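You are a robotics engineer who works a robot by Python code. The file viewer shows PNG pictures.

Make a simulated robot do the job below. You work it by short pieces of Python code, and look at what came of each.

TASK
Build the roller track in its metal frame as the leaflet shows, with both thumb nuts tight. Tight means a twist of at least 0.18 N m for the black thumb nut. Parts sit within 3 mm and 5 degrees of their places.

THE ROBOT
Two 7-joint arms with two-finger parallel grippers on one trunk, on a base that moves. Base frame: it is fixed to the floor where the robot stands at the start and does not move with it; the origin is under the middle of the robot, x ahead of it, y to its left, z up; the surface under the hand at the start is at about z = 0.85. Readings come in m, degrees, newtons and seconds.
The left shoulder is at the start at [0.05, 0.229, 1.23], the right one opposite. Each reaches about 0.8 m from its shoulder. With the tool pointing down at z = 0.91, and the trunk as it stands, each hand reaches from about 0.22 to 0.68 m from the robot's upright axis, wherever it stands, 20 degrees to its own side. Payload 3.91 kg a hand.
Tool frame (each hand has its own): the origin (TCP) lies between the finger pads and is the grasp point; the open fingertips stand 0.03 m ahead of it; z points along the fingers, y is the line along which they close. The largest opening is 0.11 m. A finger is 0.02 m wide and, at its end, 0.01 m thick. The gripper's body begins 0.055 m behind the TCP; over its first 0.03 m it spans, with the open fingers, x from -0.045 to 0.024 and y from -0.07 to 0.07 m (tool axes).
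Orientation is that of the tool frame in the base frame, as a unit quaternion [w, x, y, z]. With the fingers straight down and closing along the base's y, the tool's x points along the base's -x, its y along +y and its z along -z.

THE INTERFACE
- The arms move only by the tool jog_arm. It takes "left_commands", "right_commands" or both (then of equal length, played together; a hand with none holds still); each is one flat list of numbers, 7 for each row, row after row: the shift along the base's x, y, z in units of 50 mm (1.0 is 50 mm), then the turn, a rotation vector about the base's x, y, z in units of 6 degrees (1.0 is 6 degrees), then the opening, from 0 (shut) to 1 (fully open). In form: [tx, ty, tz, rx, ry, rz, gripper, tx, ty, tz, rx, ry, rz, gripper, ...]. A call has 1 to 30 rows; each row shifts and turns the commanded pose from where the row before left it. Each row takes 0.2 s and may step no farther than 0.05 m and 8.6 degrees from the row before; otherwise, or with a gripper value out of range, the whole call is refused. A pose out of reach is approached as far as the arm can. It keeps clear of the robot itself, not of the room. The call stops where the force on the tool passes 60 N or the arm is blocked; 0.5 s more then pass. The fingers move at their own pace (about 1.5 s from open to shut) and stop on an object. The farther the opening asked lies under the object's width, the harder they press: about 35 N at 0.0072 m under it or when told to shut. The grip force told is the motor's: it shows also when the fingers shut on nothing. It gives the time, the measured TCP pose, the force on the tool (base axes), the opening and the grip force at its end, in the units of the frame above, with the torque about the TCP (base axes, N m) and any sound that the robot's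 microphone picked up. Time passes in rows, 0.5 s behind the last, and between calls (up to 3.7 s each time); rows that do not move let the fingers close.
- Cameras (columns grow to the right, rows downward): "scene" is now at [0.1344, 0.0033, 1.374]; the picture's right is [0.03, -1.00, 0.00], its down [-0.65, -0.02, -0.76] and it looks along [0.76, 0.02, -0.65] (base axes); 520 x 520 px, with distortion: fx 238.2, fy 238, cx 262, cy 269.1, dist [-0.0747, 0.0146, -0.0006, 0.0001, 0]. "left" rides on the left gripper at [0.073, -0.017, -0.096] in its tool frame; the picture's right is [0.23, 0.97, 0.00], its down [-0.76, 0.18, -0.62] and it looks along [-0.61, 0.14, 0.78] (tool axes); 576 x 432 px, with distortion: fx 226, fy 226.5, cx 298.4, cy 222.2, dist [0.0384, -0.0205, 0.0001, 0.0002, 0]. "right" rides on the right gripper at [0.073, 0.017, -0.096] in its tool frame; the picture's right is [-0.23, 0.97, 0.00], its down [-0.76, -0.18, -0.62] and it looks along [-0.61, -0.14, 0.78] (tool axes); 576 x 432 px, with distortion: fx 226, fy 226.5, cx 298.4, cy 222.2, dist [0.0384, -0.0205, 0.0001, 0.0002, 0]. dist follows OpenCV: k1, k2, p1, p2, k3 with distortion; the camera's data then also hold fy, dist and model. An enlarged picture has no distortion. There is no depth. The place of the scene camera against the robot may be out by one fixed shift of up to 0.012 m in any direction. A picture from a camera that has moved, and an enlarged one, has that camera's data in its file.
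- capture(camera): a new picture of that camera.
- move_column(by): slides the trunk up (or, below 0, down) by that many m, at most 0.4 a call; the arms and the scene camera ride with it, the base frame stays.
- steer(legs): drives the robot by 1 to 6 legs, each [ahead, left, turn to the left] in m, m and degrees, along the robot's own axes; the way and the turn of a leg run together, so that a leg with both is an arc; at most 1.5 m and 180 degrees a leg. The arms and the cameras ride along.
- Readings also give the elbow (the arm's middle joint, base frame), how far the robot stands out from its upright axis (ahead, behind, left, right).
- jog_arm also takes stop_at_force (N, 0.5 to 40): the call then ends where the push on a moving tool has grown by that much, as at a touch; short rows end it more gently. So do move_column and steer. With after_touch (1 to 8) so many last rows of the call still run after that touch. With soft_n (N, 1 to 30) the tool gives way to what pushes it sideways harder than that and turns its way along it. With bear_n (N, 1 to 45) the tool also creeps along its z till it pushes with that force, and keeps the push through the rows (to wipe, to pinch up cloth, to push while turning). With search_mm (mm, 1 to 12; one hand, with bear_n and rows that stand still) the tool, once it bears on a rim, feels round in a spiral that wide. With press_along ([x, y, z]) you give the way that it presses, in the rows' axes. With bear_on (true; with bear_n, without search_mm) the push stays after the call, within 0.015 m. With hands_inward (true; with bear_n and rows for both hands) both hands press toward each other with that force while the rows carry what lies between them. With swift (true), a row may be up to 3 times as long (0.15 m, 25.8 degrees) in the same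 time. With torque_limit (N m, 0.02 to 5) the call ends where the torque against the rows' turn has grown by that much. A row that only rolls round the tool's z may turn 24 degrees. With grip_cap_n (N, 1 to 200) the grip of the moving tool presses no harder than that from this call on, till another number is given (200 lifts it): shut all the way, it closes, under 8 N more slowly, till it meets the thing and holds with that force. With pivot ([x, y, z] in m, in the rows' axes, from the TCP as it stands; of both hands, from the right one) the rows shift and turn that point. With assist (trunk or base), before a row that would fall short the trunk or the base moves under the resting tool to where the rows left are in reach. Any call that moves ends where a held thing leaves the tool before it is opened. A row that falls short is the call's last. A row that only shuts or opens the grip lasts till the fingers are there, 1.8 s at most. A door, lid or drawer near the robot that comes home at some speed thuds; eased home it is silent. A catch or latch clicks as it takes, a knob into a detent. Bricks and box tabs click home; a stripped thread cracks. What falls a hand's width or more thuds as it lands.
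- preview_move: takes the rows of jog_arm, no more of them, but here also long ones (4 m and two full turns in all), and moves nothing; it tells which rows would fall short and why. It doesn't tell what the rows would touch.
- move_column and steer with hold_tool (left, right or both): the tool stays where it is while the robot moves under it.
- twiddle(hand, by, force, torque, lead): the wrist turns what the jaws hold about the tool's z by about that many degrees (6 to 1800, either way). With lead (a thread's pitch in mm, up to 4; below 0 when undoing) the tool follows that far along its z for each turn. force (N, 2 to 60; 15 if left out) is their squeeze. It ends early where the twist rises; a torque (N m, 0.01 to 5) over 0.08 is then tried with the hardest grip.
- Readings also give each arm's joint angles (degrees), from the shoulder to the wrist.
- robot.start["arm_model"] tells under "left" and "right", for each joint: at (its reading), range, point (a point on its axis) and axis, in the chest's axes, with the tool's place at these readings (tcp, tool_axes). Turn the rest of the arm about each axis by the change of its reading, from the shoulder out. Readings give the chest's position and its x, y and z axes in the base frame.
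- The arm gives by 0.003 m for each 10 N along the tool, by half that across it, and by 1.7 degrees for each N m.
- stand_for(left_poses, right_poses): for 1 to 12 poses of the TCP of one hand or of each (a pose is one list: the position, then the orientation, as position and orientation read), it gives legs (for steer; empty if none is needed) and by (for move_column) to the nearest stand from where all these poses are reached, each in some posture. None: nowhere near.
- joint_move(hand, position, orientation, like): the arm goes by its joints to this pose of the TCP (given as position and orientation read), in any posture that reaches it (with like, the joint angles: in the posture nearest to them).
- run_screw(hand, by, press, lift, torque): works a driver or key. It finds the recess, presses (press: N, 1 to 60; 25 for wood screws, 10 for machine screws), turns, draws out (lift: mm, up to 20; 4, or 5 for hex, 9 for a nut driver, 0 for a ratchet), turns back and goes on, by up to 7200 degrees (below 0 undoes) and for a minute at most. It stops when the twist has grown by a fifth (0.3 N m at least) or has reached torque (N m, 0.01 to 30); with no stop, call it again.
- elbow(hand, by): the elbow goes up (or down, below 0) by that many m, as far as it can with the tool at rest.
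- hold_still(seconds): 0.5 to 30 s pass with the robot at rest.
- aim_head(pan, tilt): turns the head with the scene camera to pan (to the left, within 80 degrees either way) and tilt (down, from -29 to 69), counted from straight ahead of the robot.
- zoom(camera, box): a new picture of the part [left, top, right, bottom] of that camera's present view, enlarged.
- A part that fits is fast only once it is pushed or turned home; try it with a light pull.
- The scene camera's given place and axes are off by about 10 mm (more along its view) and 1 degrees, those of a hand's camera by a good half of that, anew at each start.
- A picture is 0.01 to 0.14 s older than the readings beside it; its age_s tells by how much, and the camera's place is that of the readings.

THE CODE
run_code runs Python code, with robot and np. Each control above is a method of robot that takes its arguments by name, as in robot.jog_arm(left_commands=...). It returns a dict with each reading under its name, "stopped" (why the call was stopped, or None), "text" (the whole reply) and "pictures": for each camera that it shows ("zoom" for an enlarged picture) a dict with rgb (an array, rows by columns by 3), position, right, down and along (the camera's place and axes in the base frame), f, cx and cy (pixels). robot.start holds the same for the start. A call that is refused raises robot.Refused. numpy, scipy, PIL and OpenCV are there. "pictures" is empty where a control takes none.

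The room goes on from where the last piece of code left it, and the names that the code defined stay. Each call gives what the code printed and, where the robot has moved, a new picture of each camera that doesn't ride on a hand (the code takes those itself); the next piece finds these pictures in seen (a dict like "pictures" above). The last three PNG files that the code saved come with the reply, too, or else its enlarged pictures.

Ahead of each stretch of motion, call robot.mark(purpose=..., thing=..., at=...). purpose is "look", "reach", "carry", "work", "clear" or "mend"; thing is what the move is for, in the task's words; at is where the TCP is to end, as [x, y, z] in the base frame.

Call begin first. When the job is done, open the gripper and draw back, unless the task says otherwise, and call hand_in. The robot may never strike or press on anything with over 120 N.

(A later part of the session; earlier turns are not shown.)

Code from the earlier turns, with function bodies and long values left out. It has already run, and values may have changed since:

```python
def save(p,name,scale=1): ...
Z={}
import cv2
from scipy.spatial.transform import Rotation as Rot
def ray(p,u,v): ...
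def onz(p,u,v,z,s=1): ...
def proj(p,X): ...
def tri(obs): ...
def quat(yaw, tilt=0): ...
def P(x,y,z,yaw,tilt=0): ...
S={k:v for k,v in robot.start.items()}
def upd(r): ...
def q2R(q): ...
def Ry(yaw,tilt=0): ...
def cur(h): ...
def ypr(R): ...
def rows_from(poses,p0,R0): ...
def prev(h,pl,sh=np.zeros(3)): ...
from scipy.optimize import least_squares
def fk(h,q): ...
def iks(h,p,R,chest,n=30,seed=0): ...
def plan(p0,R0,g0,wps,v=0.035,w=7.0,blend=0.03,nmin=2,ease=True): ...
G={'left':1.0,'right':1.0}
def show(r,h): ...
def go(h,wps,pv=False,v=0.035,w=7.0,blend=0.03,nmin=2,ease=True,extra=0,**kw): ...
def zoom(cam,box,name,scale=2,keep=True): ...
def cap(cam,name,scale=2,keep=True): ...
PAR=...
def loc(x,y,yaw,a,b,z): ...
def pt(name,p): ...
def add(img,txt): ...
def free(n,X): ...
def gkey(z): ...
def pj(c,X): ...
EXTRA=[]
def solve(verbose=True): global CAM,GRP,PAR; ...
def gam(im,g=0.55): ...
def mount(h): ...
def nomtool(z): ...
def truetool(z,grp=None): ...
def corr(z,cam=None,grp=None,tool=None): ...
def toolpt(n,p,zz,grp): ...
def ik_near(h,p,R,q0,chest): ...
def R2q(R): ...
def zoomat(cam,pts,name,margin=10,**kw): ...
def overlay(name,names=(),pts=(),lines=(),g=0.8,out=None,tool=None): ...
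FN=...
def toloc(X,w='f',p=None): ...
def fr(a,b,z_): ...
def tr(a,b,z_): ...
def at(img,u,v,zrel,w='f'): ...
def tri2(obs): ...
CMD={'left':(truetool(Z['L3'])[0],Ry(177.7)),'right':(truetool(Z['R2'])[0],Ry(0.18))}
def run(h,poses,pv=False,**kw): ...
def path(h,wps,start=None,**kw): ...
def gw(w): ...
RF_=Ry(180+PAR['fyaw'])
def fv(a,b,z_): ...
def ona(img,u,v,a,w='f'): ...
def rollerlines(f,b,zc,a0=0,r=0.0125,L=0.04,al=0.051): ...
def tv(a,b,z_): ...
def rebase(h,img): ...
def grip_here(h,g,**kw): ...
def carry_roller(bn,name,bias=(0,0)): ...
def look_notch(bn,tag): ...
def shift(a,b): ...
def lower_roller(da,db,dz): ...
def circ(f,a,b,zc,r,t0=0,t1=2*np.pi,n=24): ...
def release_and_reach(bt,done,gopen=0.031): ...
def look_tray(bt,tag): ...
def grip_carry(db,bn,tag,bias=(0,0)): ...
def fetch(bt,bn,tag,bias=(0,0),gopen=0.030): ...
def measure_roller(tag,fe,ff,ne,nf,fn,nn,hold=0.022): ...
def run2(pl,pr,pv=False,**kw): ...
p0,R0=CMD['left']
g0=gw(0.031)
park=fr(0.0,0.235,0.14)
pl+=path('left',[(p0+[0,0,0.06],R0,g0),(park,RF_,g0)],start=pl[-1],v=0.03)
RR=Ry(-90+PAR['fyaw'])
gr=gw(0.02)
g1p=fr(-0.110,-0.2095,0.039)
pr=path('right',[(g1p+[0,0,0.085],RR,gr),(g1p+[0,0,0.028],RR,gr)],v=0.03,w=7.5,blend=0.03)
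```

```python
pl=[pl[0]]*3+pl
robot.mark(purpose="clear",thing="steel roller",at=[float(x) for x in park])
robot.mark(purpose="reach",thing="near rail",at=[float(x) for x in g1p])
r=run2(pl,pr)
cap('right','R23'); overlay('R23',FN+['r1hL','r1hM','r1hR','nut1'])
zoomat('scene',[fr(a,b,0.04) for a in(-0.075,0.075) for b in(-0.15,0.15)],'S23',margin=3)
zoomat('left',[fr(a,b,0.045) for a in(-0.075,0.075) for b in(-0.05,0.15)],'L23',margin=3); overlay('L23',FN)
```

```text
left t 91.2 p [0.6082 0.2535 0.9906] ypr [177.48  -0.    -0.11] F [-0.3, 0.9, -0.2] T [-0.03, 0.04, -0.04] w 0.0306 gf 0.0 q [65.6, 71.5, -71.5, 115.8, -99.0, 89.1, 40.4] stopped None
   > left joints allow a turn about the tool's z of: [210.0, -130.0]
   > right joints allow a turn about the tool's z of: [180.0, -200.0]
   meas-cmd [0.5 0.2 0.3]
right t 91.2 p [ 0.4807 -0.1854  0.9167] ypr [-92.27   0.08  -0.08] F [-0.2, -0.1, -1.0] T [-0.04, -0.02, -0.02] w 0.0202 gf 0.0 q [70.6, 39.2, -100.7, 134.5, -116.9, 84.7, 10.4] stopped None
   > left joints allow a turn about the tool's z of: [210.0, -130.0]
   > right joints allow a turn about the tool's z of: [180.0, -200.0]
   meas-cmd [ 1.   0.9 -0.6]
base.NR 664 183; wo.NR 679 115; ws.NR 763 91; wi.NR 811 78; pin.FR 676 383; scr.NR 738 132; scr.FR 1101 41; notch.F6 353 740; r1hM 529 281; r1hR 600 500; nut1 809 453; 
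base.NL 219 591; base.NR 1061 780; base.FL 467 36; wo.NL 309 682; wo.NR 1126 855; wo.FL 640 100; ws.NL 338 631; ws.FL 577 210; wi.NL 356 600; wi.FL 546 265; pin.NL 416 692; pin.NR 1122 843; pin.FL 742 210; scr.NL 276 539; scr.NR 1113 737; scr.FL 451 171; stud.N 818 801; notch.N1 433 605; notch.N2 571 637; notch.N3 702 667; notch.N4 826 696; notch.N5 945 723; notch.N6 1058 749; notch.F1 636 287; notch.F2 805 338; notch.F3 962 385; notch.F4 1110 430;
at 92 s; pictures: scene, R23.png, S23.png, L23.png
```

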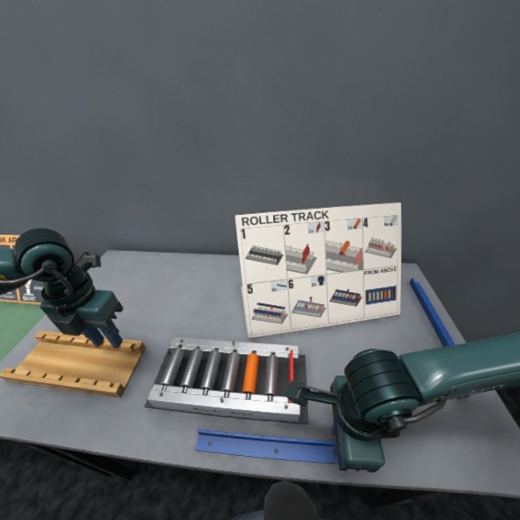

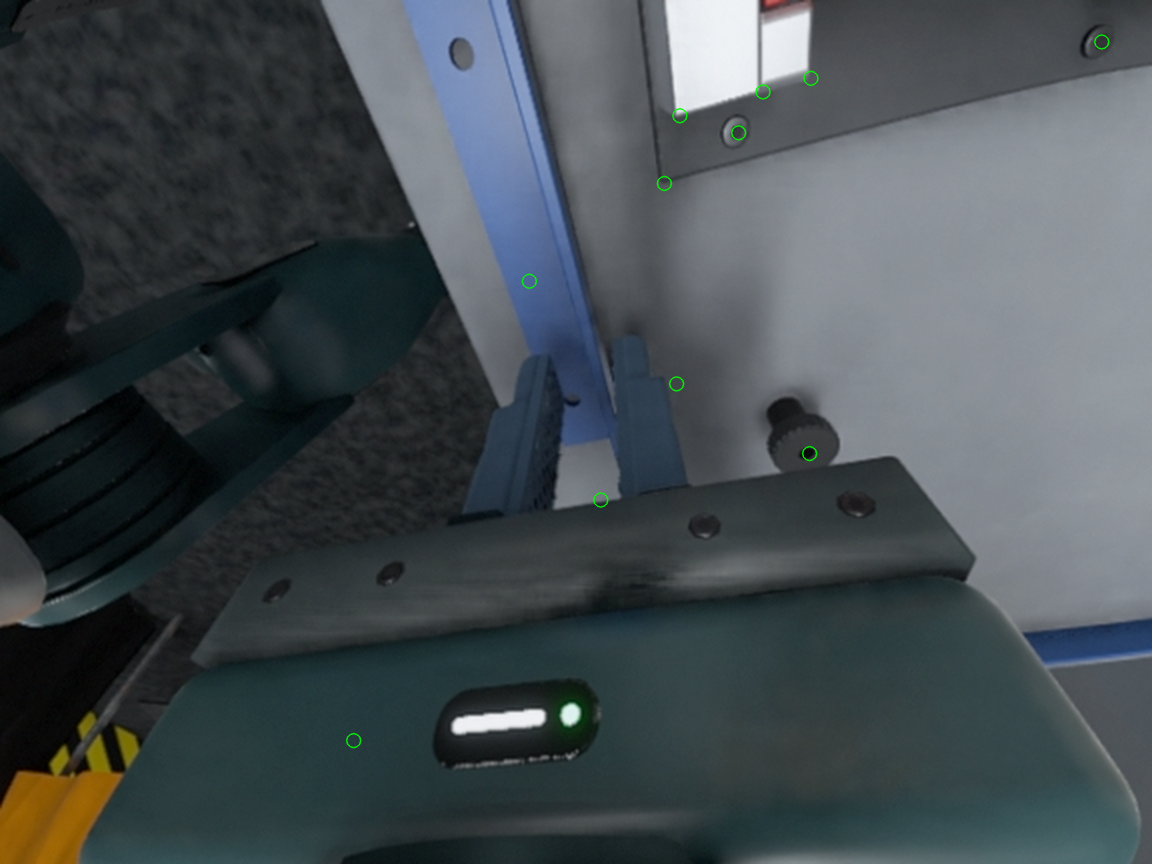

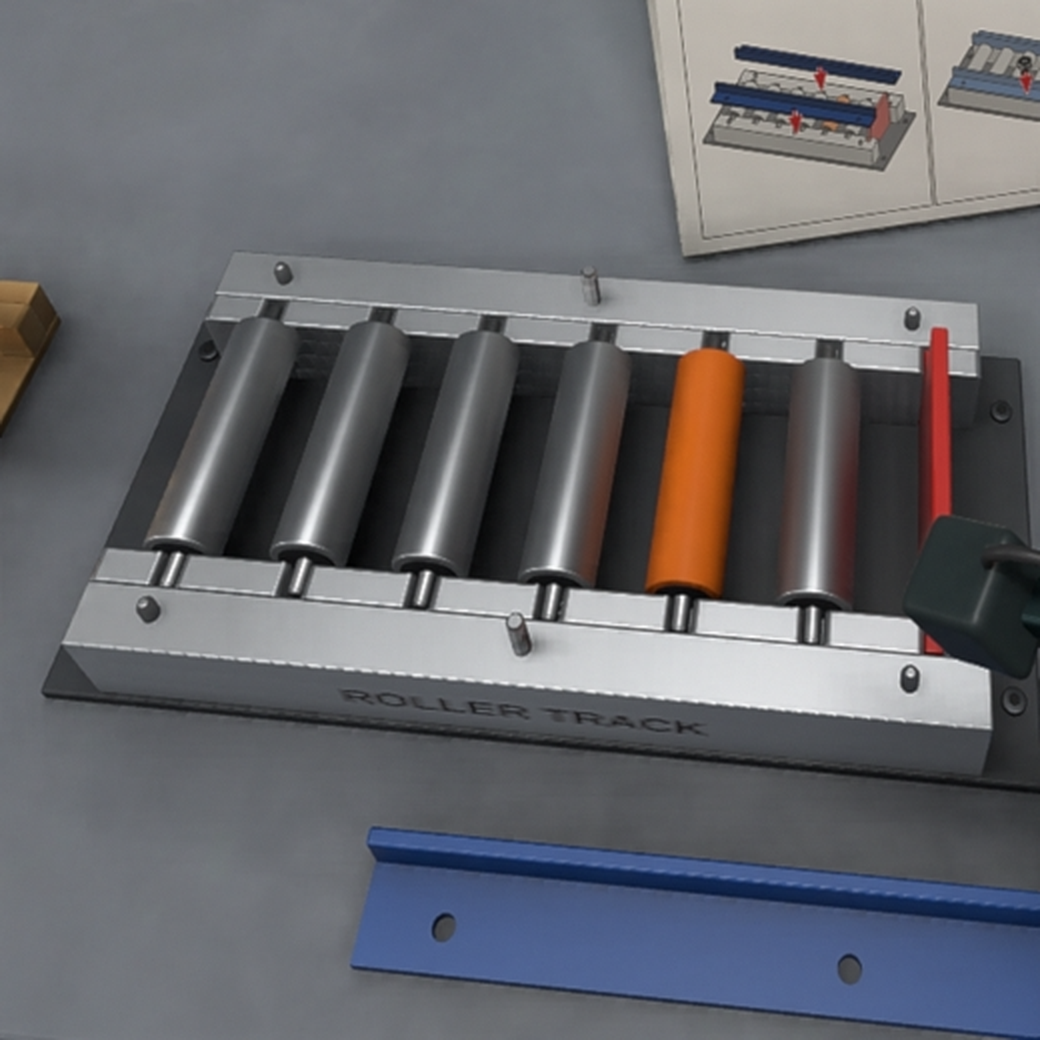

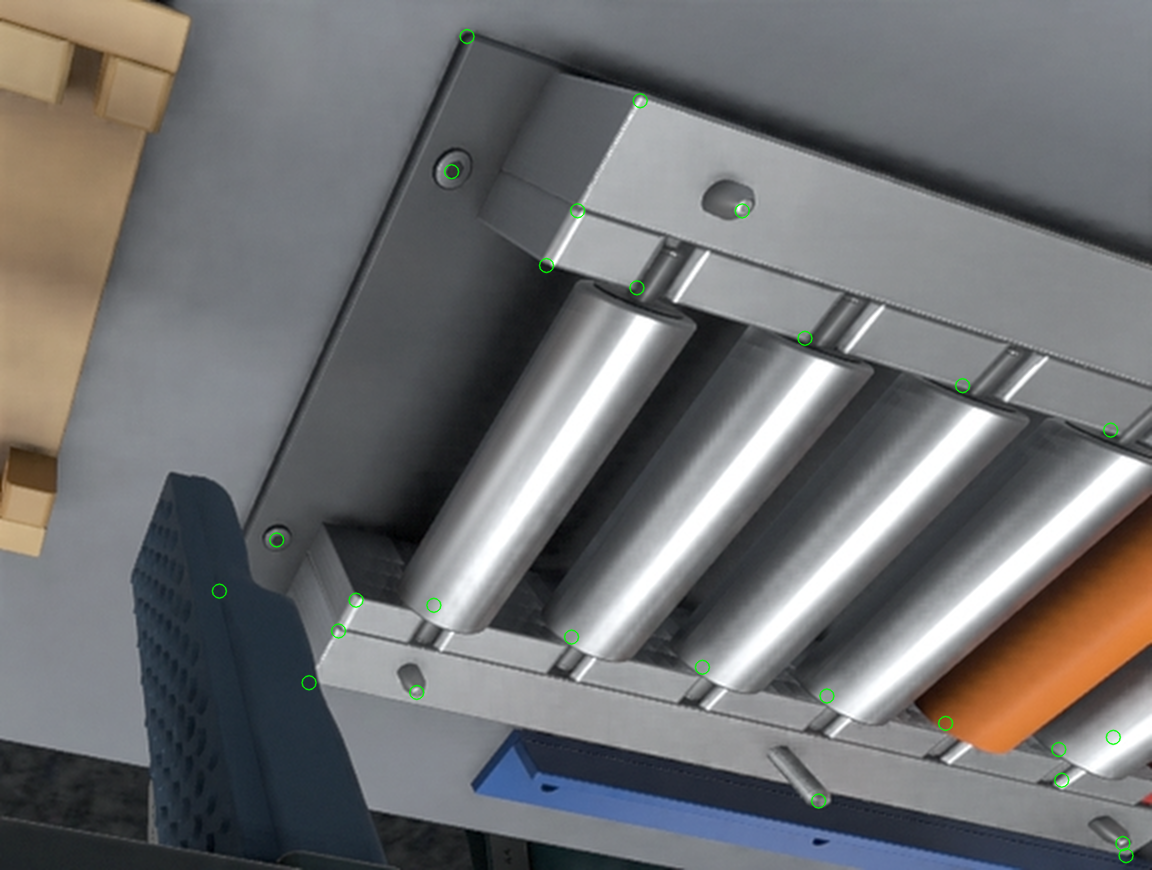

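```python
print(r['text'])
zoom('right',[160,0,440,260],'R23a'); overlay('R23a',FN+['nut1'])
zoom('scene',[185,380,345,520],'S23a')
print(at('S23',444,927,0.004),at('S23',850,969,0.004),at('R23',461,54,0.004),at('R23',572,401,0.004))
```

```text
time_s: 91.2
left_position: [0.6082, 0.2535, 0.9906]
left_orientation: [-0.001, 1.0, -0.022, 0.0]
left_ft_force: [-0.3, 0.9, -0.2]
left_wrist_torque: [-0.03, 0.04, -0.04]
left_gripper_width: 0.0306
left_grip_force: 0.0
left_joint angles: [65.6, 71.5, -71.5, 115.8, -99.0, 89.1, 40.4]
left_elbow: [0.3758, 0.4434, 1.1905]
right_position: [0.4807, -0.1854, 0.9167]
right_orientation: [-0.001, 0.721, 0.693, 0.0]
right_ft_force: [-0.2, -0.1, -1.0]
right_wrist_torque: [-0.04, -0.02, -0.02]
right_gripper_width: 0.0202
right_grip_force: 0.0
right_joint angles: [70.6, 39.2, -100.7, 134.5, -116.9, 84.7, 10.4]
right_elbow: [0.5066, -0.4844, 1.144]
left joints allow a turn about the tool's z of: [210.0, -130.0]
right joints allow a turn about the tool's z of: [180.0, -200.0]
trunk travel left (down, up): [-0.451, 0.052]
robot x, y, heading: [0.2188, -0.0708, -0.0]
stands out: [0.492, 0.295, 0.583, 0.473]
chest position: [0.2172, -0.0747, 1.2318]
chest axes: [[1.0, 0.0031, 0.0], [-0.0031, 1.0, 0.0001], [0.0, -0.0001, 1.0]]
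head pan, tilt: [1.8, 40.7]
base.NR 683 303; wo.NR 709 192; ws.NR 847 153; wi.NR 927 131; scr.NR 807 220; nut1 928 756; 
[-0.1241  0.0145  0.004 ] [-0.1239 -0.1055  0.004 ] [-0.1251 -0.1199  0.004 ] [-0.1251 -0.2397  0.004 ]
at 92 s; pictures: R23a.png, S23a.png
```

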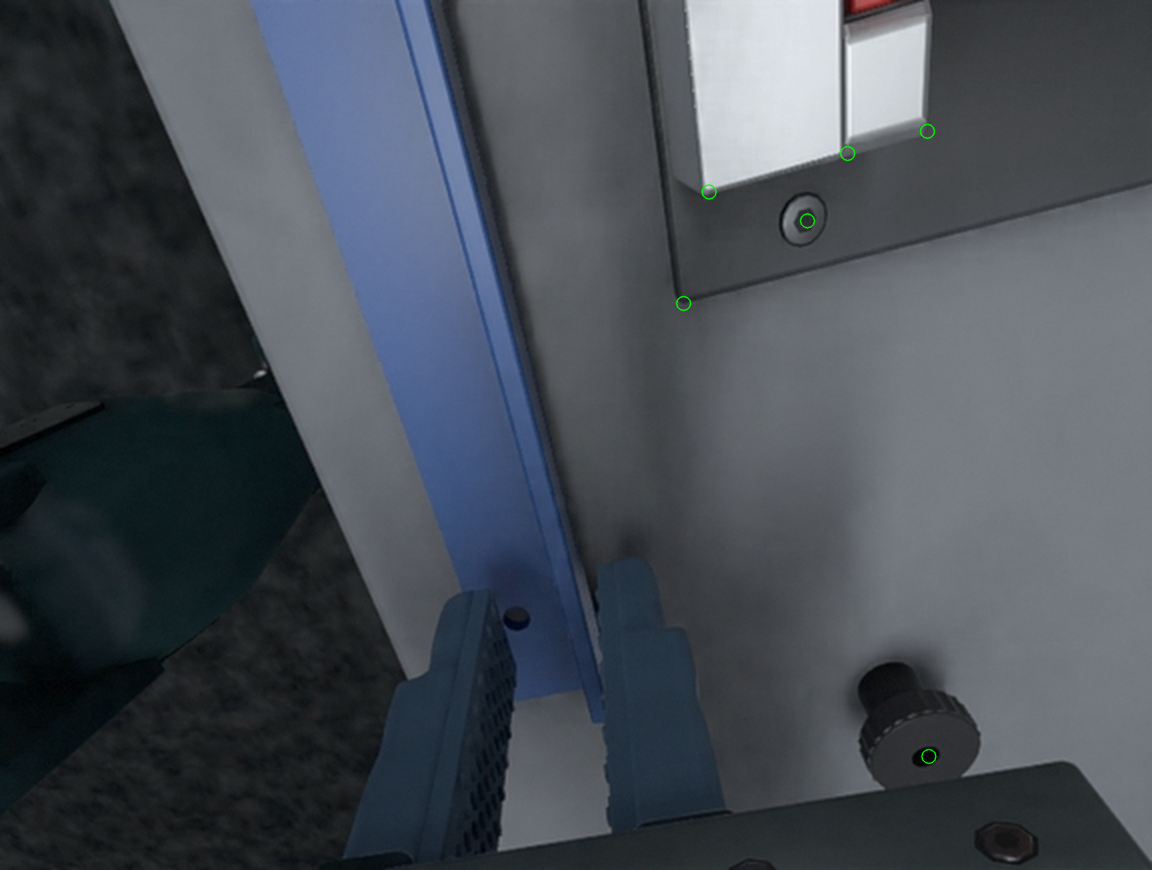

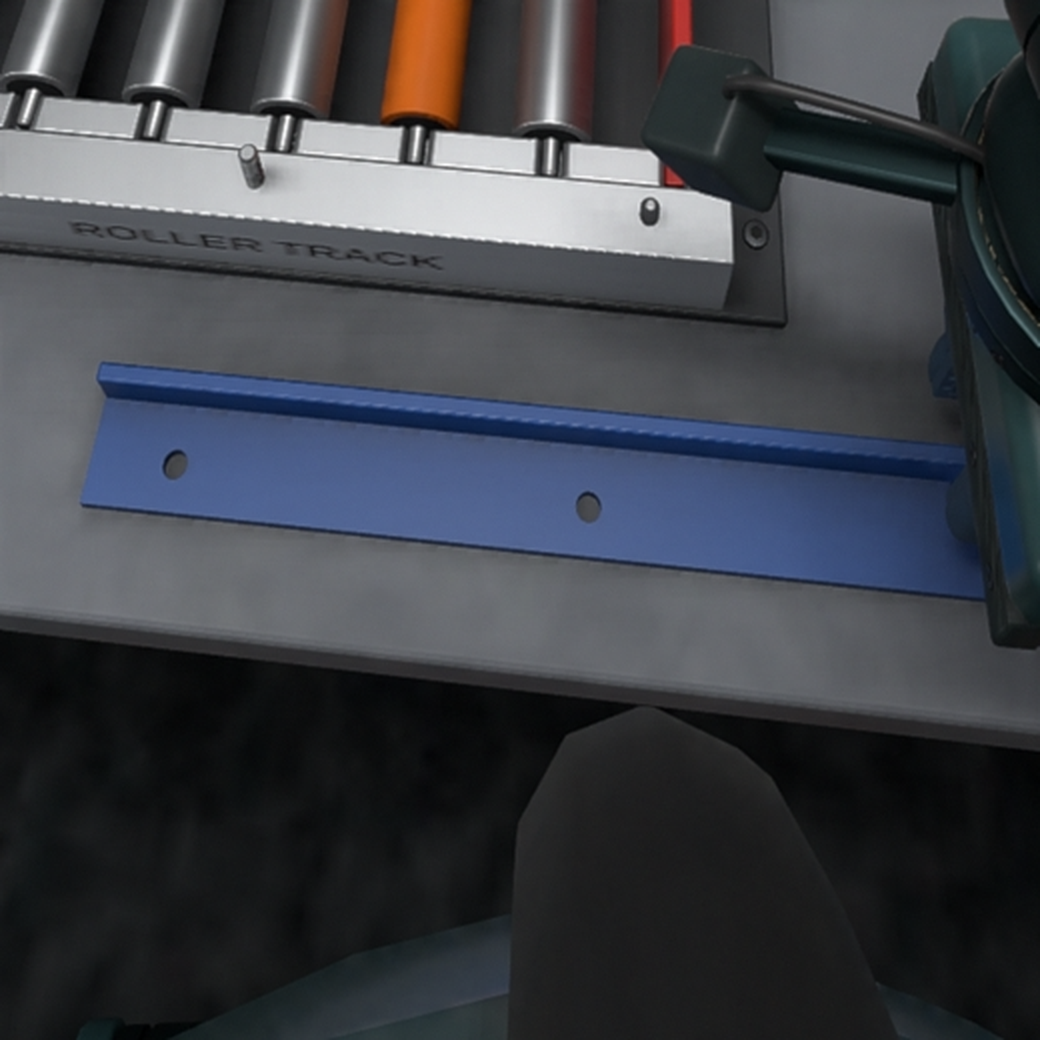

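```python
print('S23a',at('S23a',175,464,0.004),at('S23a',589,507,0.004),'R23a',at('R23a',516,618,0.004))
a=zoom('scene',[185,380,345,520],'S23b',keep=False); b=zoom('right',[160,0,440,260],'R23b',keep=False)
print(shift('S23a','S23b')[0],shift('R23a','R23b')[0])
def darkblob(img,u,v,rad=26):
    zz=Z[img]; s=zz['s']; im=cv2.resize(zz['rgb'],None,fx=s,fy=s,interpolation=cv2.INTER_CUBIC).astype(float)
    u,v=int(round(u)),int(round(v)); c=im[v-rad:v+rad+1,u-rad:u+rad+1]; bl=c[...,2]-c[...,0]
    ref=np.median(np.r_[bl[0],bl[-1],bl[:,0],bl[:,-1]]); g=c.mean(2); gref=np.median(np.r_[g[0],g[-1],g[:,0],g[:,-1]])
    m=((bl<0.6*ref)|(g<0.72*gref)).astype(np.uint8); n,lab=cv2.connectedComponents(m); k=lab[rad,rad]
    cs,_=cv2.findContours((lab==k).astype(np.uint8),cv2.RETR_EXTERNAL,cv2.CHAIN_APPROX_NONE); e=cv2.fitEllipse(max(cs,key=len))
    return e[0][0]+u-rad,e[0][1]+v-rad,e[1]
for i in('S23a','S23b'):
    for uv in[(175,464),(589,507)]:
        o=darkblob(i,*uv); print(i,o,at(i,o[0],o[1],0.004))
for i in('R23a','R23b'):
    o=darkblob(i,516,618,18); print(i,o,at(i,o[0],o[1],0.004))
cap('scene','S23c');
```

```text
S23a [-0.1241  0.0146  0.004 ] [-0.124  -0.1055  0.004 ] R23a [-0.1242 -0.2245  0.004 ]
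((0.0038548102813251717, 0.0012258628365771074), 0.9588135079591853) ((-0.007982641742728447, -0.003463055551861771), 0.9571529427281132)
S23a (174.8126106262207, 464.169132232666, (23.41225814819336, 29.85704803466797)) [-0.1242  0.0147  0.004 ]
S23a (588.0159606933594, 506.6456661224365, (24.219615936279297, 30.6241455078125)) [-0.1239 -0.1053  0.004 ]
S23b (174.85752868652344, 464.2484722137451, (23.40436363220215, 29.801918029785156)) [-0.1242  0.0147  0.004 ]
S23b (587.9961891174316, 506.68962478637695, (24.13863754272461, 30.676637649536133)) [-0.1239 -0.1053  0.004 ]
R23a (512.5679016113281, 620.2343292236328, (25.533559799194336, 35.25312042236328)) [-0.1252 -0.2249  0.004 ]
R23b (512.4144620895386, 620.2712383270264, (25.284746170043945, 35.36325454711914)) [-0.1252 -0.2249  0.004 ]
at 92 s; pictures: S23c.png
```

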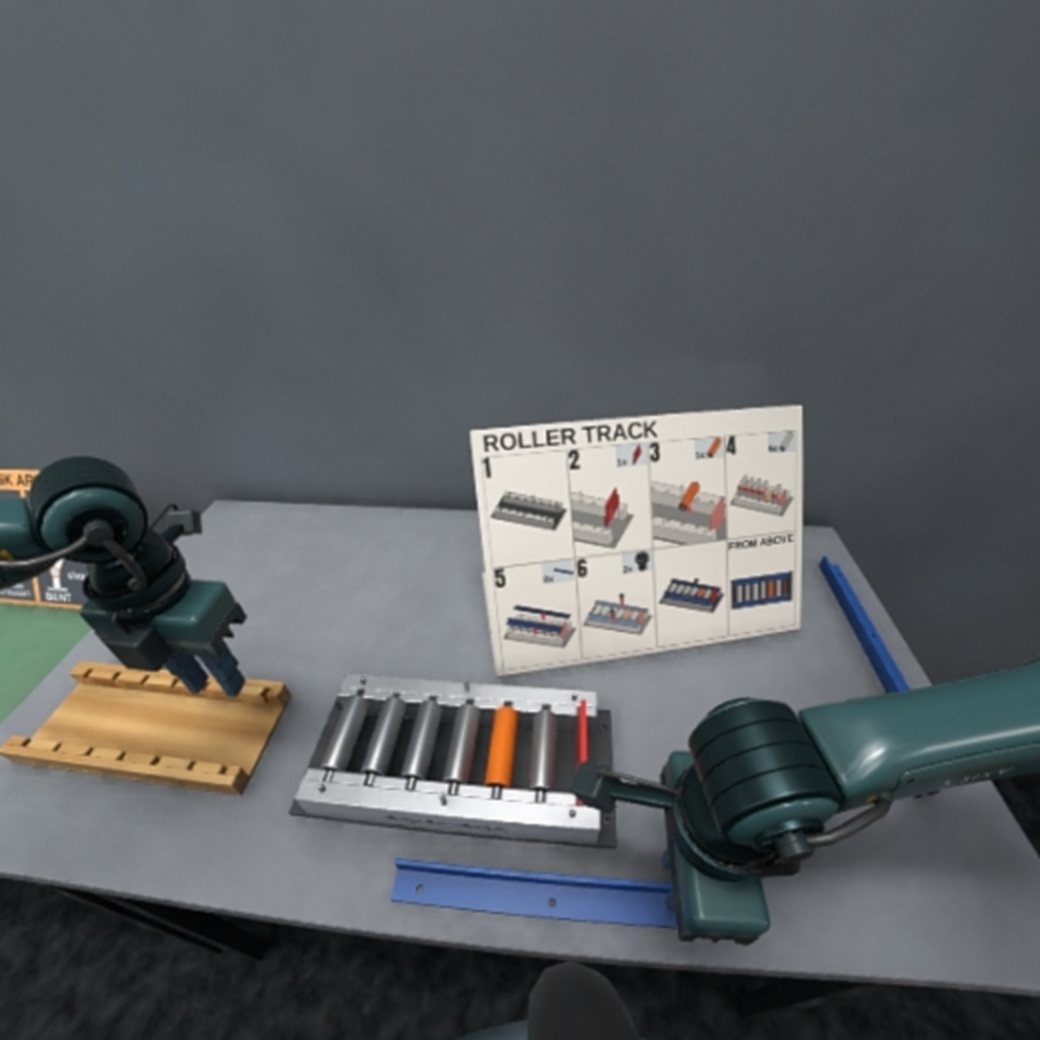

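```python
add('R23a','base.NR 681 302;wo.NR 706 190;ws.NR 844 151;wi.NR 925 129;scr.NR 803 220;nut1 926 757')
add('R23','scr.FR 1097 42'); solve(False); print(toloc(truetool(Z['R23a'])[0]),toloc(CMD['right'][0]),ypr(truetool(Z['R23a'])[1]))
g1p=fr(-0.1072,-0.1303,0.039)
ps=path('right',[(g1p+[0,0,0.022],RR,gr),(g1p,RR,gr)],v=0.022,blend=0.015)
robot.mark(purpose="reach",thing="near rail",at=[float(x) for x in g1p])
r=run('right',ps)
zoom('right',[160,0,440,260],'R24'); overlay('R24',FN+['nut1'],pts=[fr(-0.124,-0.1053,0.004)])
print(toloc(nomtool(Z['R24'])[0]))
```

```text
[-0.1088 -0.2092  0.067 ] [-0.1099 -0.2095  0.067 ] [-92.2287   0.0271  -0.0857]
right t 93.2 p [ 0.4854 -0.1076  0.8886] ypr [-92.27  -0.08  -0.08] F [-0.3, -0.2, 0.0] T [-0.03, 0.02, -0.01] w 0.0202 gf 0.1 q [67.2, 22.1, -101.5, 122.2, -118.5, 85.2, 15.9] stopped None
   > right joints allow a turn about the tool's z of: [180.0, -200.0]
   meas-cmd mm [-0.2 -0.3 -0.6] deg [-0.08  0.08  0.06] chest z 1.2321
base.NR 737 704; wo.NR 776 748; ws.NR 888 729; wi.NR 952 718; pin.NR 853 644; scr.NR 845 661; notch.N6 966 365; 
[-0.108  -0.1305  0.0388]
at 93 s; pictures: scene, R24.png
```

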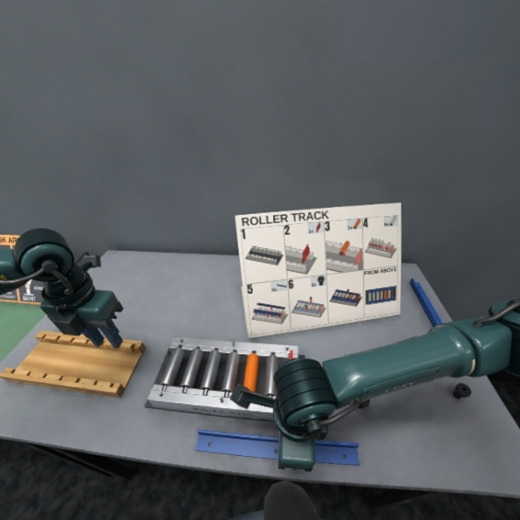

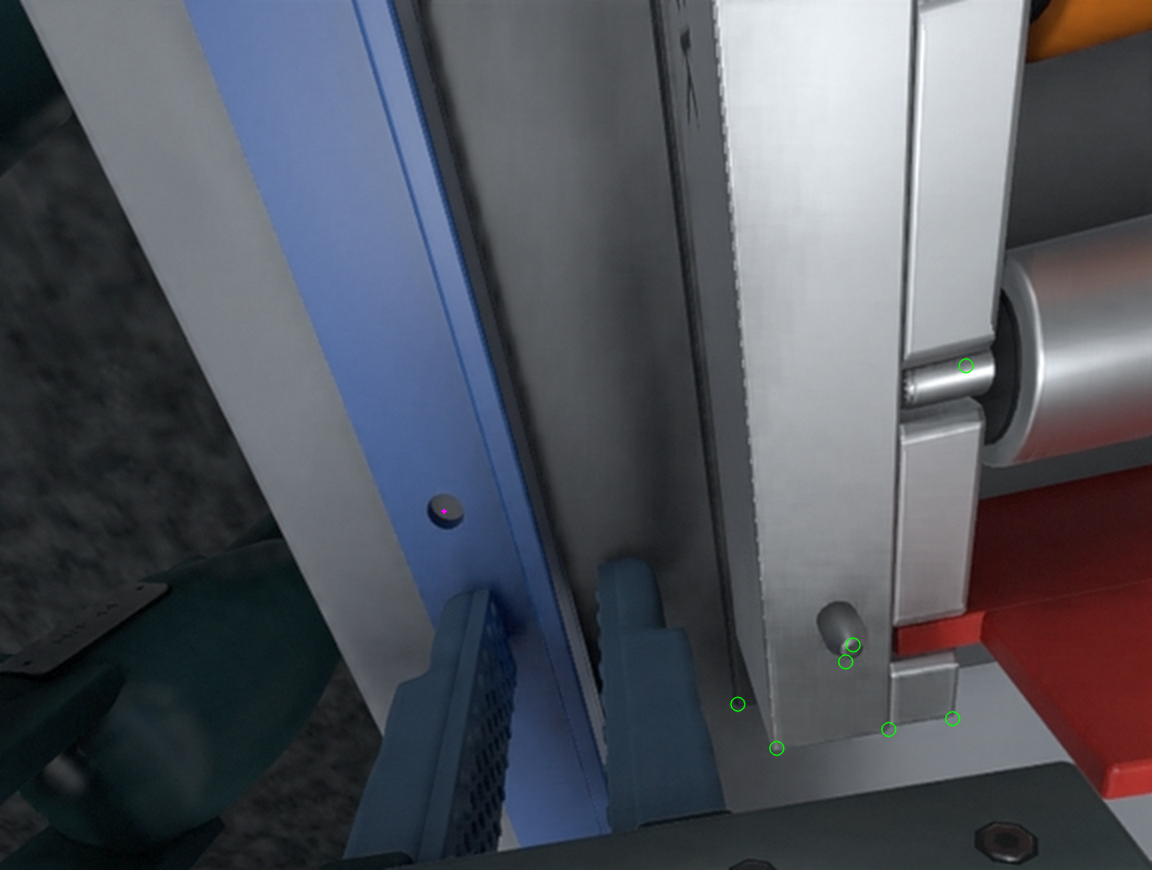

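```python
r=grip_here('right',0)
assert not r['stopped'] and 0.002<S['right_gripper_width']<0.006
p0,R0=CMD['right']; hv=fr(-0.044,-0.025,0.039+0.074)
ps=path('right',[(p0+[0,0,0.012],R0,0)],v=0.008,ease=False)
ps+=path('right',[(p0+[0,0,0.095],R0,0),(hv+[0,0,0.022],RR,0),(hv,RR,0)],start=ps[-1],v=0.022,blend=0.02)
run('right',ps,pv=True)
robot.mark(purpose="carry",thing="near rail",at=[float(x) for x in fr(-0.044,-0.025,0.0826)])
r=run('right',ps)
zoom('right',[160,0,480,240],'R25'); overlay('R25',FN)
zoomat('scene',[fr(a,b,0.06) for a in(-0.08,0.0) for b in(-0.15,0.15)],'S25',margin=3); overlay('S25',FN)
zoomat('left',[fr(a,b,z_) for a in(-0.075,-0.03) for b in(-0.0,0.15) for z_ in(0.04,0.09)],'L25',margin=3); overlay('L25',FN)
print(toloc(nomtool(Z['R25'])[0]))
```

```text
right t 94.0 p [ 0.4855 -0.1078  0.8885] ypr [-92.27  -0.08  -0.08] F [-1.0, -0.4, -0.3] T [-0.01, -0.01, 0.01] w 0.0039 gf 34.9 q [67.2, 22.1, -101.5, 122.3, -118.6, 85.2, 15.9] stopped None
   > right joints allow a turn about the tool's z of: [180.0, -200.0]
   meas-cmd mm [-0.1 -0.5 -0.7] deg [-0.08  0.08  0.06] chest z 1.2321
15 rows every row is in reach
right t 97.5 p [ 0.5541 -0.0065  0.9642] ypr [-92.11   0.     0.  ] F [0.5, -0.4, -1.8] T [0.01, -0.03, -0.02] w 0.0039 gf 34.2 q [75.8, 4.3, -91.0, 100.8, -104.2, 90.7, 8.9] stopped None
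   > right joints allow a turn about the tool's z of: [170.0, -180.0]
   meas-cmd mm [ 1.  -1.9  1. ] deg [0.   0.   0.22] chest z 1.2321
base.FR 904 828; wo.FR 954 868; pin.FR 937 833; scr.FR 838 827; stud.N 363 519; stud.F 1034 363; notch.N3 413 263; notch.N4 468 485; notch.N5 509 651; notch.N6 541 780; notch.F3 881 133; notch.F4 868 391; notch.F5 859 580; notch.F6 852 725; 
base.NL 77 613; base.NR 1028 704; base.FL 239 241; base.FR 1005 297; wo.NL 97 565; wo.NR 978 646; wo.FL 259 194; wo.FR 964 244; ws.NL 123 506; ws.NR 975 582; ws.FL 242 234; ws.FR 966 287; wi.NL 136 475; wi.NR 974 548; wi.FL 232 257; wi.FR 966 311; pin.NL 174 527; pin.NR 901 592; pin.FL 303 208; pin.FR 903 251; scr.NL 128 541; scr.NR 999 620; scr.FL 236 288; scr.FR 987 345; stud.N 526 545; stud.F 596 214; notch.N1 210 490; notch.N2 327 500; notch.N3 445 510; notch.N4 565 521; notch.N5 687 531; notch.N6 810 542; notch.F1 296 271; notch.F2 399 278; notch.F3 503 286; notch.F4 609 294; notch.F5 715 302; notch.F6 823 310; 
wo.NL 64 359; ws.NL 110 278; wi.NL 137 230; pin.NL 231 374; scr.NL 13 136; stud.N 857 543; notch.N1 258 238; notch.N2 472 287; notch.N3 676 334; notch.N4 870 379; notch.N5 1055 422; 
[-0.0431 -0.0262  0.1138]
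at 97 s; pictures: scene, R25.png, S25.png, L25.png
```

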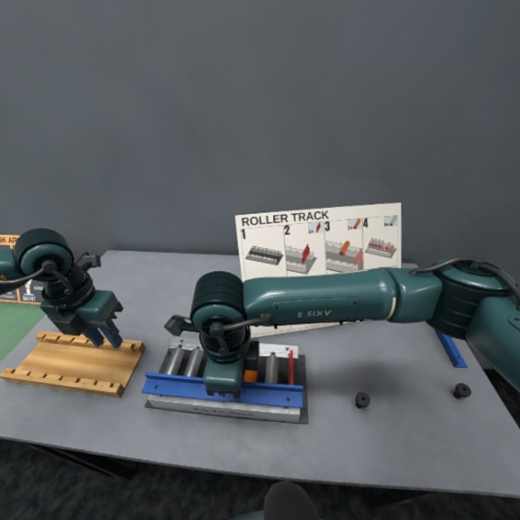

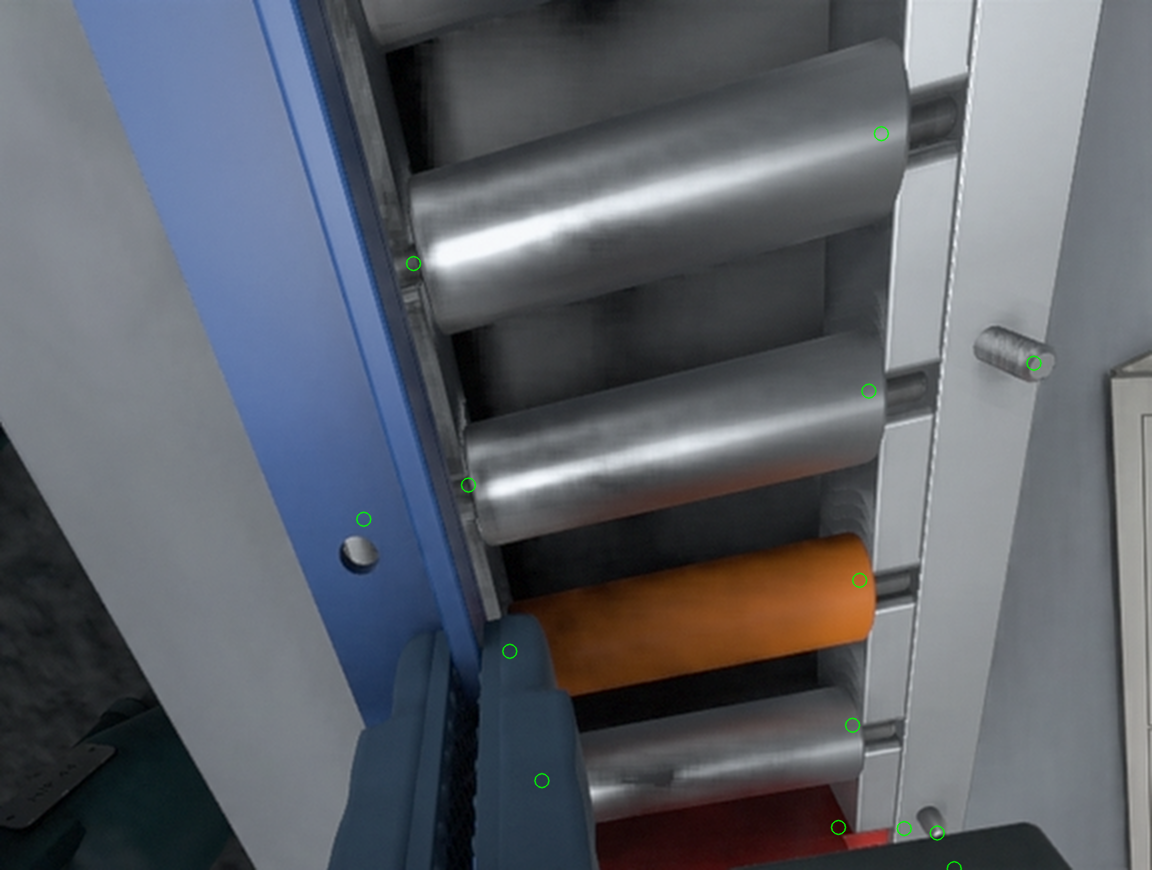

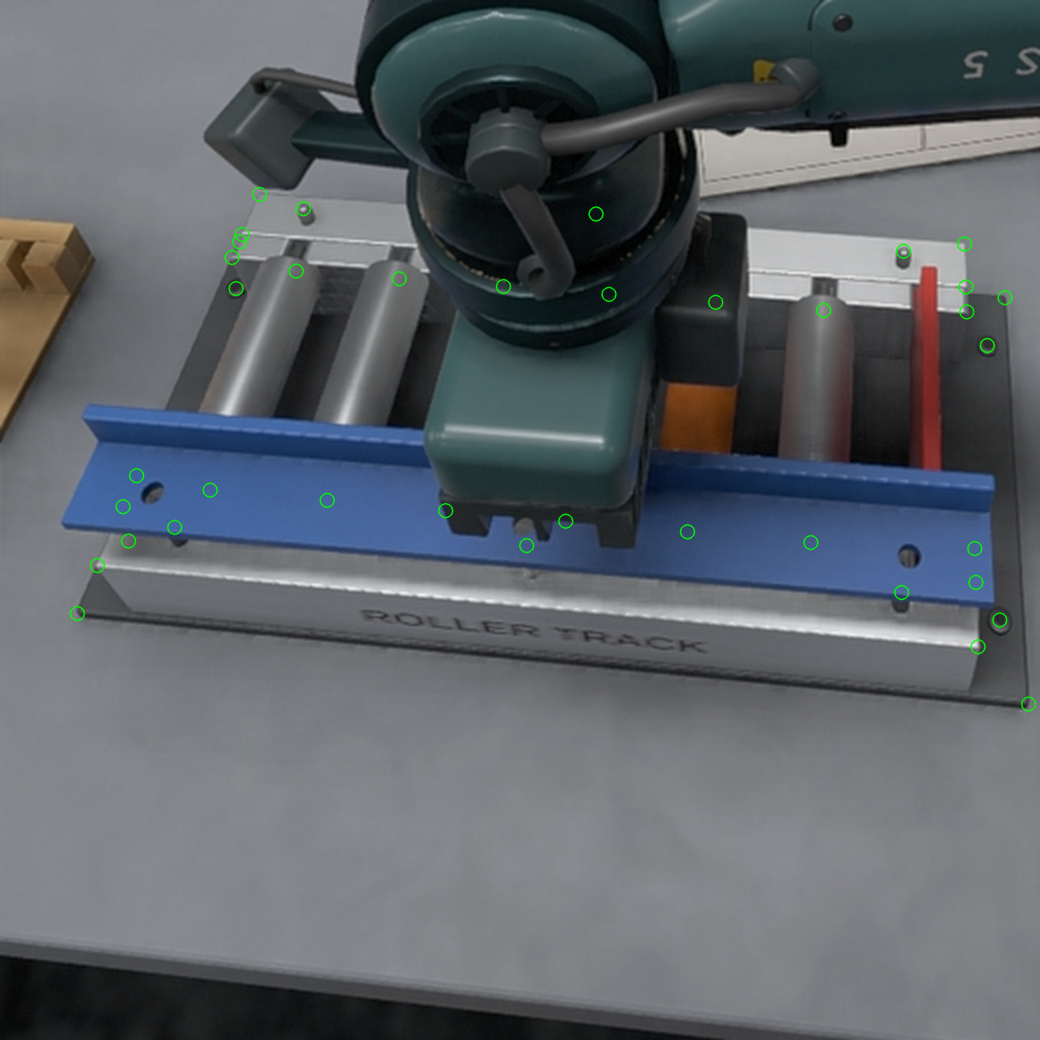

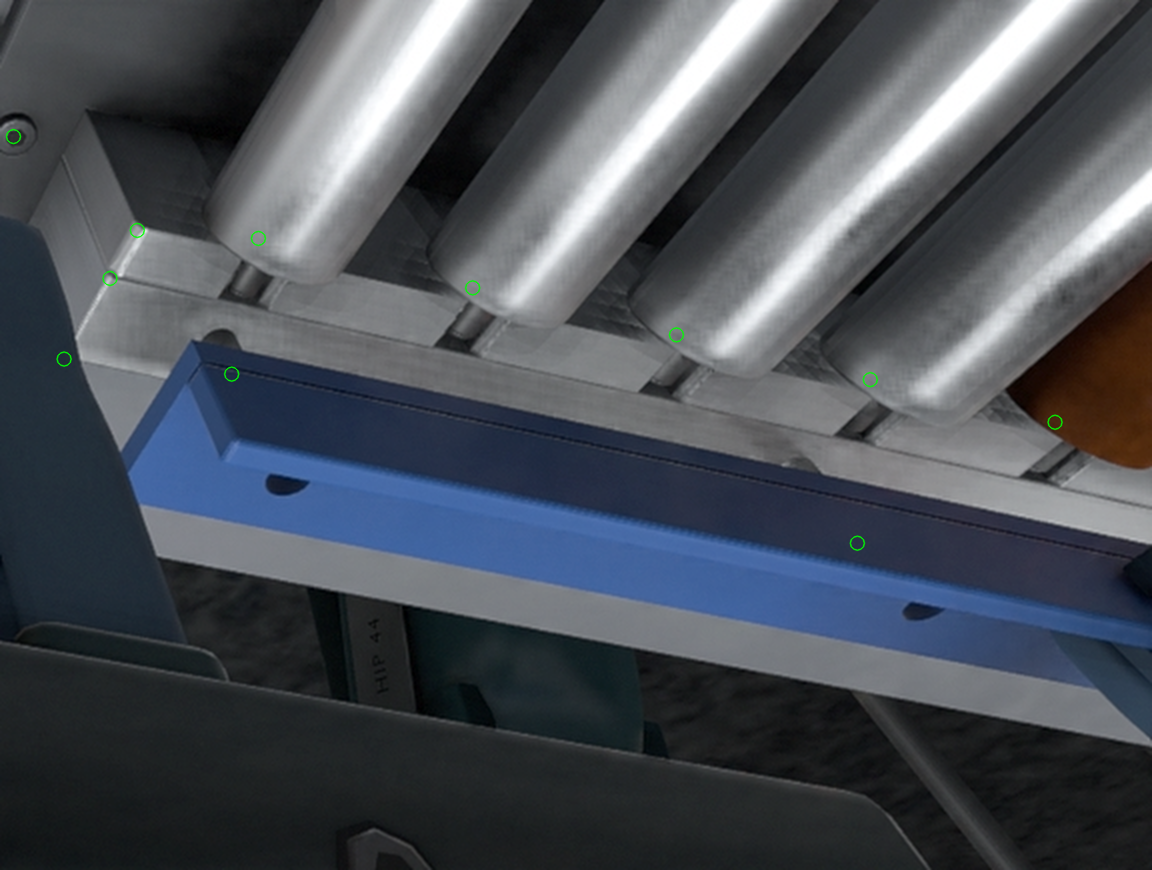

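```python
zoomat('scene',[fr(a,b,0.06) for a in(-0.08,-0.03) for b in(0.09,0.16)],'S25L',margin=1); overlay('S25L',FN)
zoomat('scene',[fr(a,b,0.06) for a in(-0.08,-0.03) for b in(-0.09,-0.16)],'S25R',margin=1); overlay('S25R',FN)
add('R25','stud.F 1042 365;pin.FR 938 833'); add('L25','wi.NL 139 231;ws.NL 112 277;scr.NL 13 135')
```

```text
base.NL 385 721; base.FL 698 4; wo.NL 423 628; ws.NL 473 515; wi.NL 499 455; wi.FL 683 34; pin.NL 573 555; scr.NL 483 581; scr.FL 691 94; notch.N1 641 483; notch.N2 867 502; notch.F1 807 60; notch.F2 1006 75; 
base.NR 727 770; wo.NR 628 658; ws.NR 624 531; wi.NR 621 464; pin.NR 477 551; scr.NR 670 605; scr.FR 646 65; notch.N5 56 431; notch.N6 299 452;
at 97 s; pictures: S25L.png, S25R.png
```

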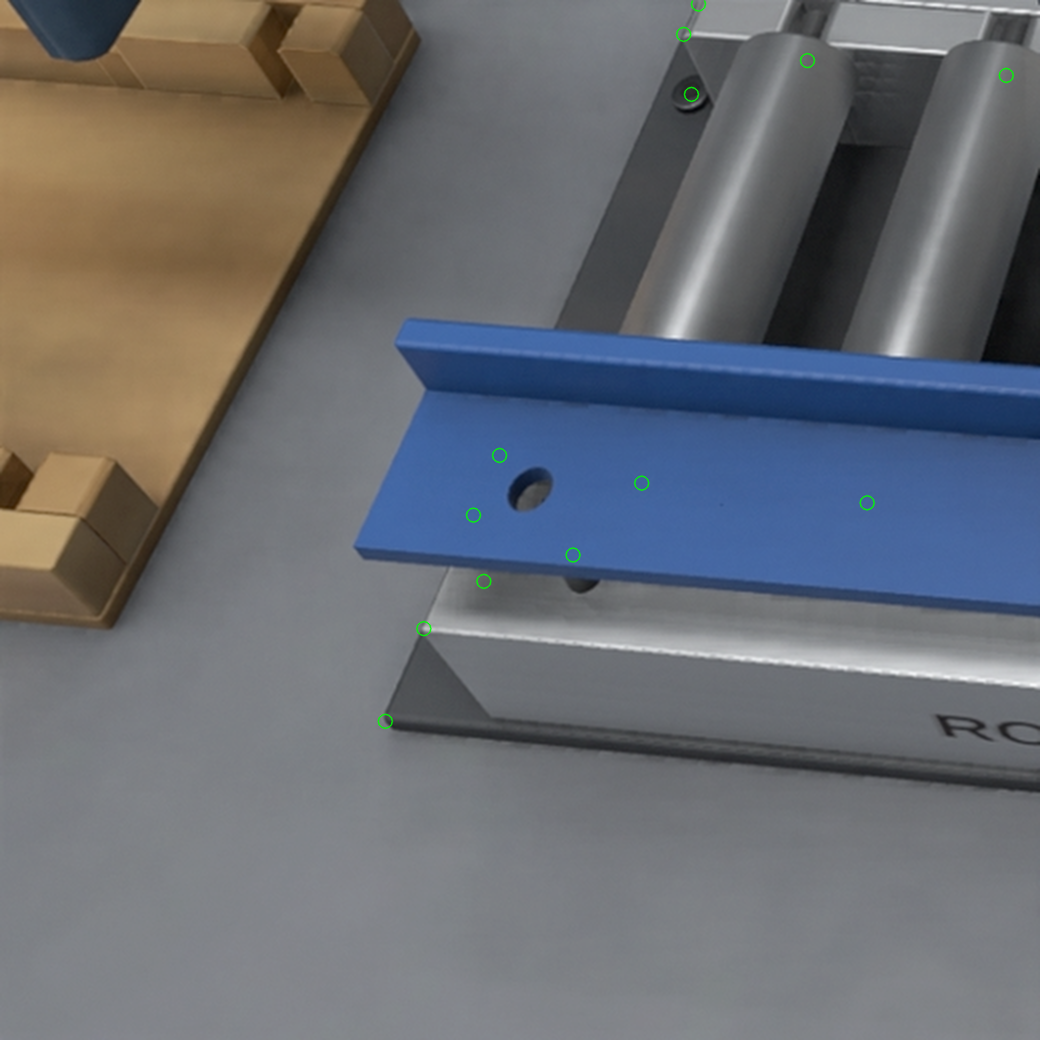

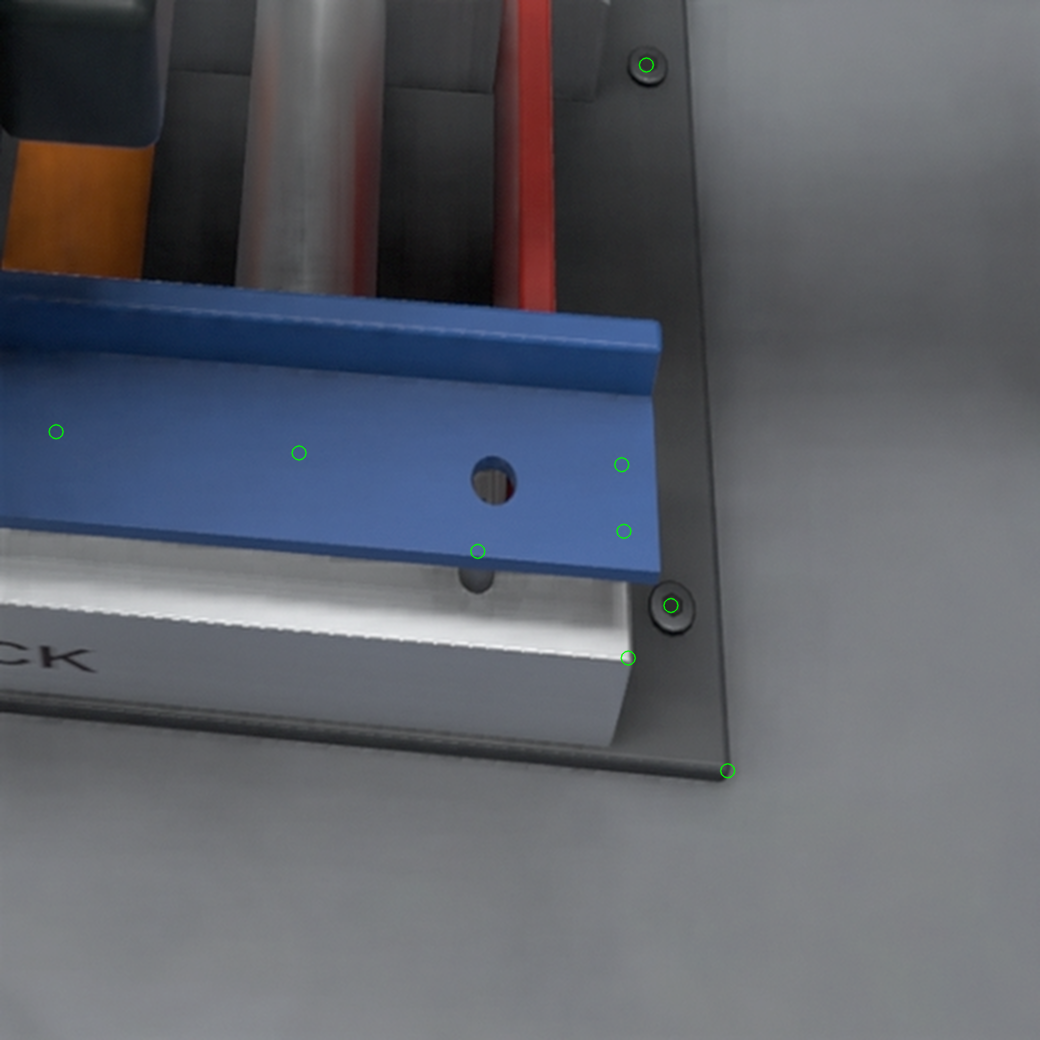

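```python
add('S25L','base.NL 386 722;wo.NL 423 629;scr.FL 691 94'); add('S25R','base.NR 729 771;wo.NR 631 659;scr.NR 672 606;scr.FR 647 65')
solve(False)
RP={'hM':(0,0,0)}
for s_,e in((1,'L'),(-1,'R')):
    RP.update({'h'+e:(0,s_*0.12,0),'fo'+e:(-0.0107,s_*0.1447,0),'fb'+e:(0.0146,s_*0.1447,0),'to'+e:(0.0146,s_*0.1447,0.016),'ti'+e:(0.0189,s_*0.1447,0.016),'bi'+e:(0.0189,s_*0.1447,-0.004)})
def railpt(x,n,side):
    L=np.array(RP[n])*[-side,1,1]; q=Rot.from_rotvec(x[3:]).apply(L)+x[:3]; return fr(*q)
def fitrail(obs,side,z0,zsd=0.001):
    C={i:corr(Z[i]) for i,_,_,_ in obs}
    def f(x): return np.r_[np.concatenate([(pj(C[i],railpt(x,n,side))-(u,v))/(1.2 if n[0]=='h' else 3.0) for i,n,u,v in obs]),(x[2]-z0)/zsd,x[3]/0.01,x[4]/0.02]
    s=least_squares(f,np.r_[side*0.0608,0,z0,0,0,0],x_scale=0.001); x=s.x
    print('pos',x[:3],'rot deg',np.degrees(x[3:]),'sd',np.sqrt(np.diag(np.linalg.inv(s.jac.T@s.jac)))[:3]*1000)
    print([(i,n,np.round(pj(C[i],railpt(x,n,side))-(u,v),1).tolist()) for i,n,u,v in obs])
    print('holes',[toloc(railpt(x,n,side)) for n in('hL','hM','hR')]); return x
t=toloc(truetool(Z['R25'])[0]); print('tool',t)
x=fitrail([('S25L','hL',530,489),('S25R','hR',494,480.5),('R25','hM',359,554),('L25','hL',287,483),('L25','hM',924,609),('L25','biL',193,340),
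 ('S25L','foL',355,547),('S25L','fbL',427,390),('S25L','toL',396,343),('S25L','tiL',407,319),('S25R','foR',661,571),('S25R','fbR',652,395),('S25R','toR',661,352),('S25R','tiR',660,322)],-1,t[2]-0.0347)
print('stud/pins seen before:',at('S14',465,686,PAR['zs']),at('S16',707,703,PAR['zs']),at('S11',48,719,PAR['zs']),at('S20',473,697,PAR['zp']),at('S12',716,746,PAR['zp']))
```

```text
tool [-0.0439 -0.026   0.1134]
pos [-0.0604 -0.0007  0.0782] rot deg [-0.0394  0.3055  0.1862] sd [0.0898 0.0922 0.1724]
[('S25L', 'hL', [-0.1, 0.1]), ('S25R', 'hR', [1.0, 0.4]), ('R25', 'hM', [0.9, 0.1]), ('L25', 'hL', [-0.9, -1.0]), ('L25', 'hM', [0.0, 0.6]), ('L25', 'biL', [-0.9, 5.7]), ('S25L', 'foL', [-0.5, -2.3]), ('S25L', 'fbL', [0.2, -1.0]), ('S25L', 'toL', [-0.4, 0.6]), ('S25L', 'tiL', [0.8, -0.7]), ('S25R', 'foR', [-1.8, -1.0]), ('S25R', 'fbR', [-0.9, 0.9]), ('S25R', 'toR', [0.2, -1.2]), ('S25R', 'tiR', [-0.2, 0.5])]
holes [array([-0.0608,  0.1193,  0.0781]), array([-0.0604, -0.0007,  0.0782]), array([-0.06  , -0.1207,  0.0783])]
stud/pins seen before: [-0.0607 -0.0002  0.0629] [-0.0608 -0.      0.0629] [-0.0602 -0.0001  0.0629] [-0.0607  0.1199  0.0522] [-0.0608 -0.1197  0.0522]
at 97 s; pictures: none, as the robot has not moved
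```

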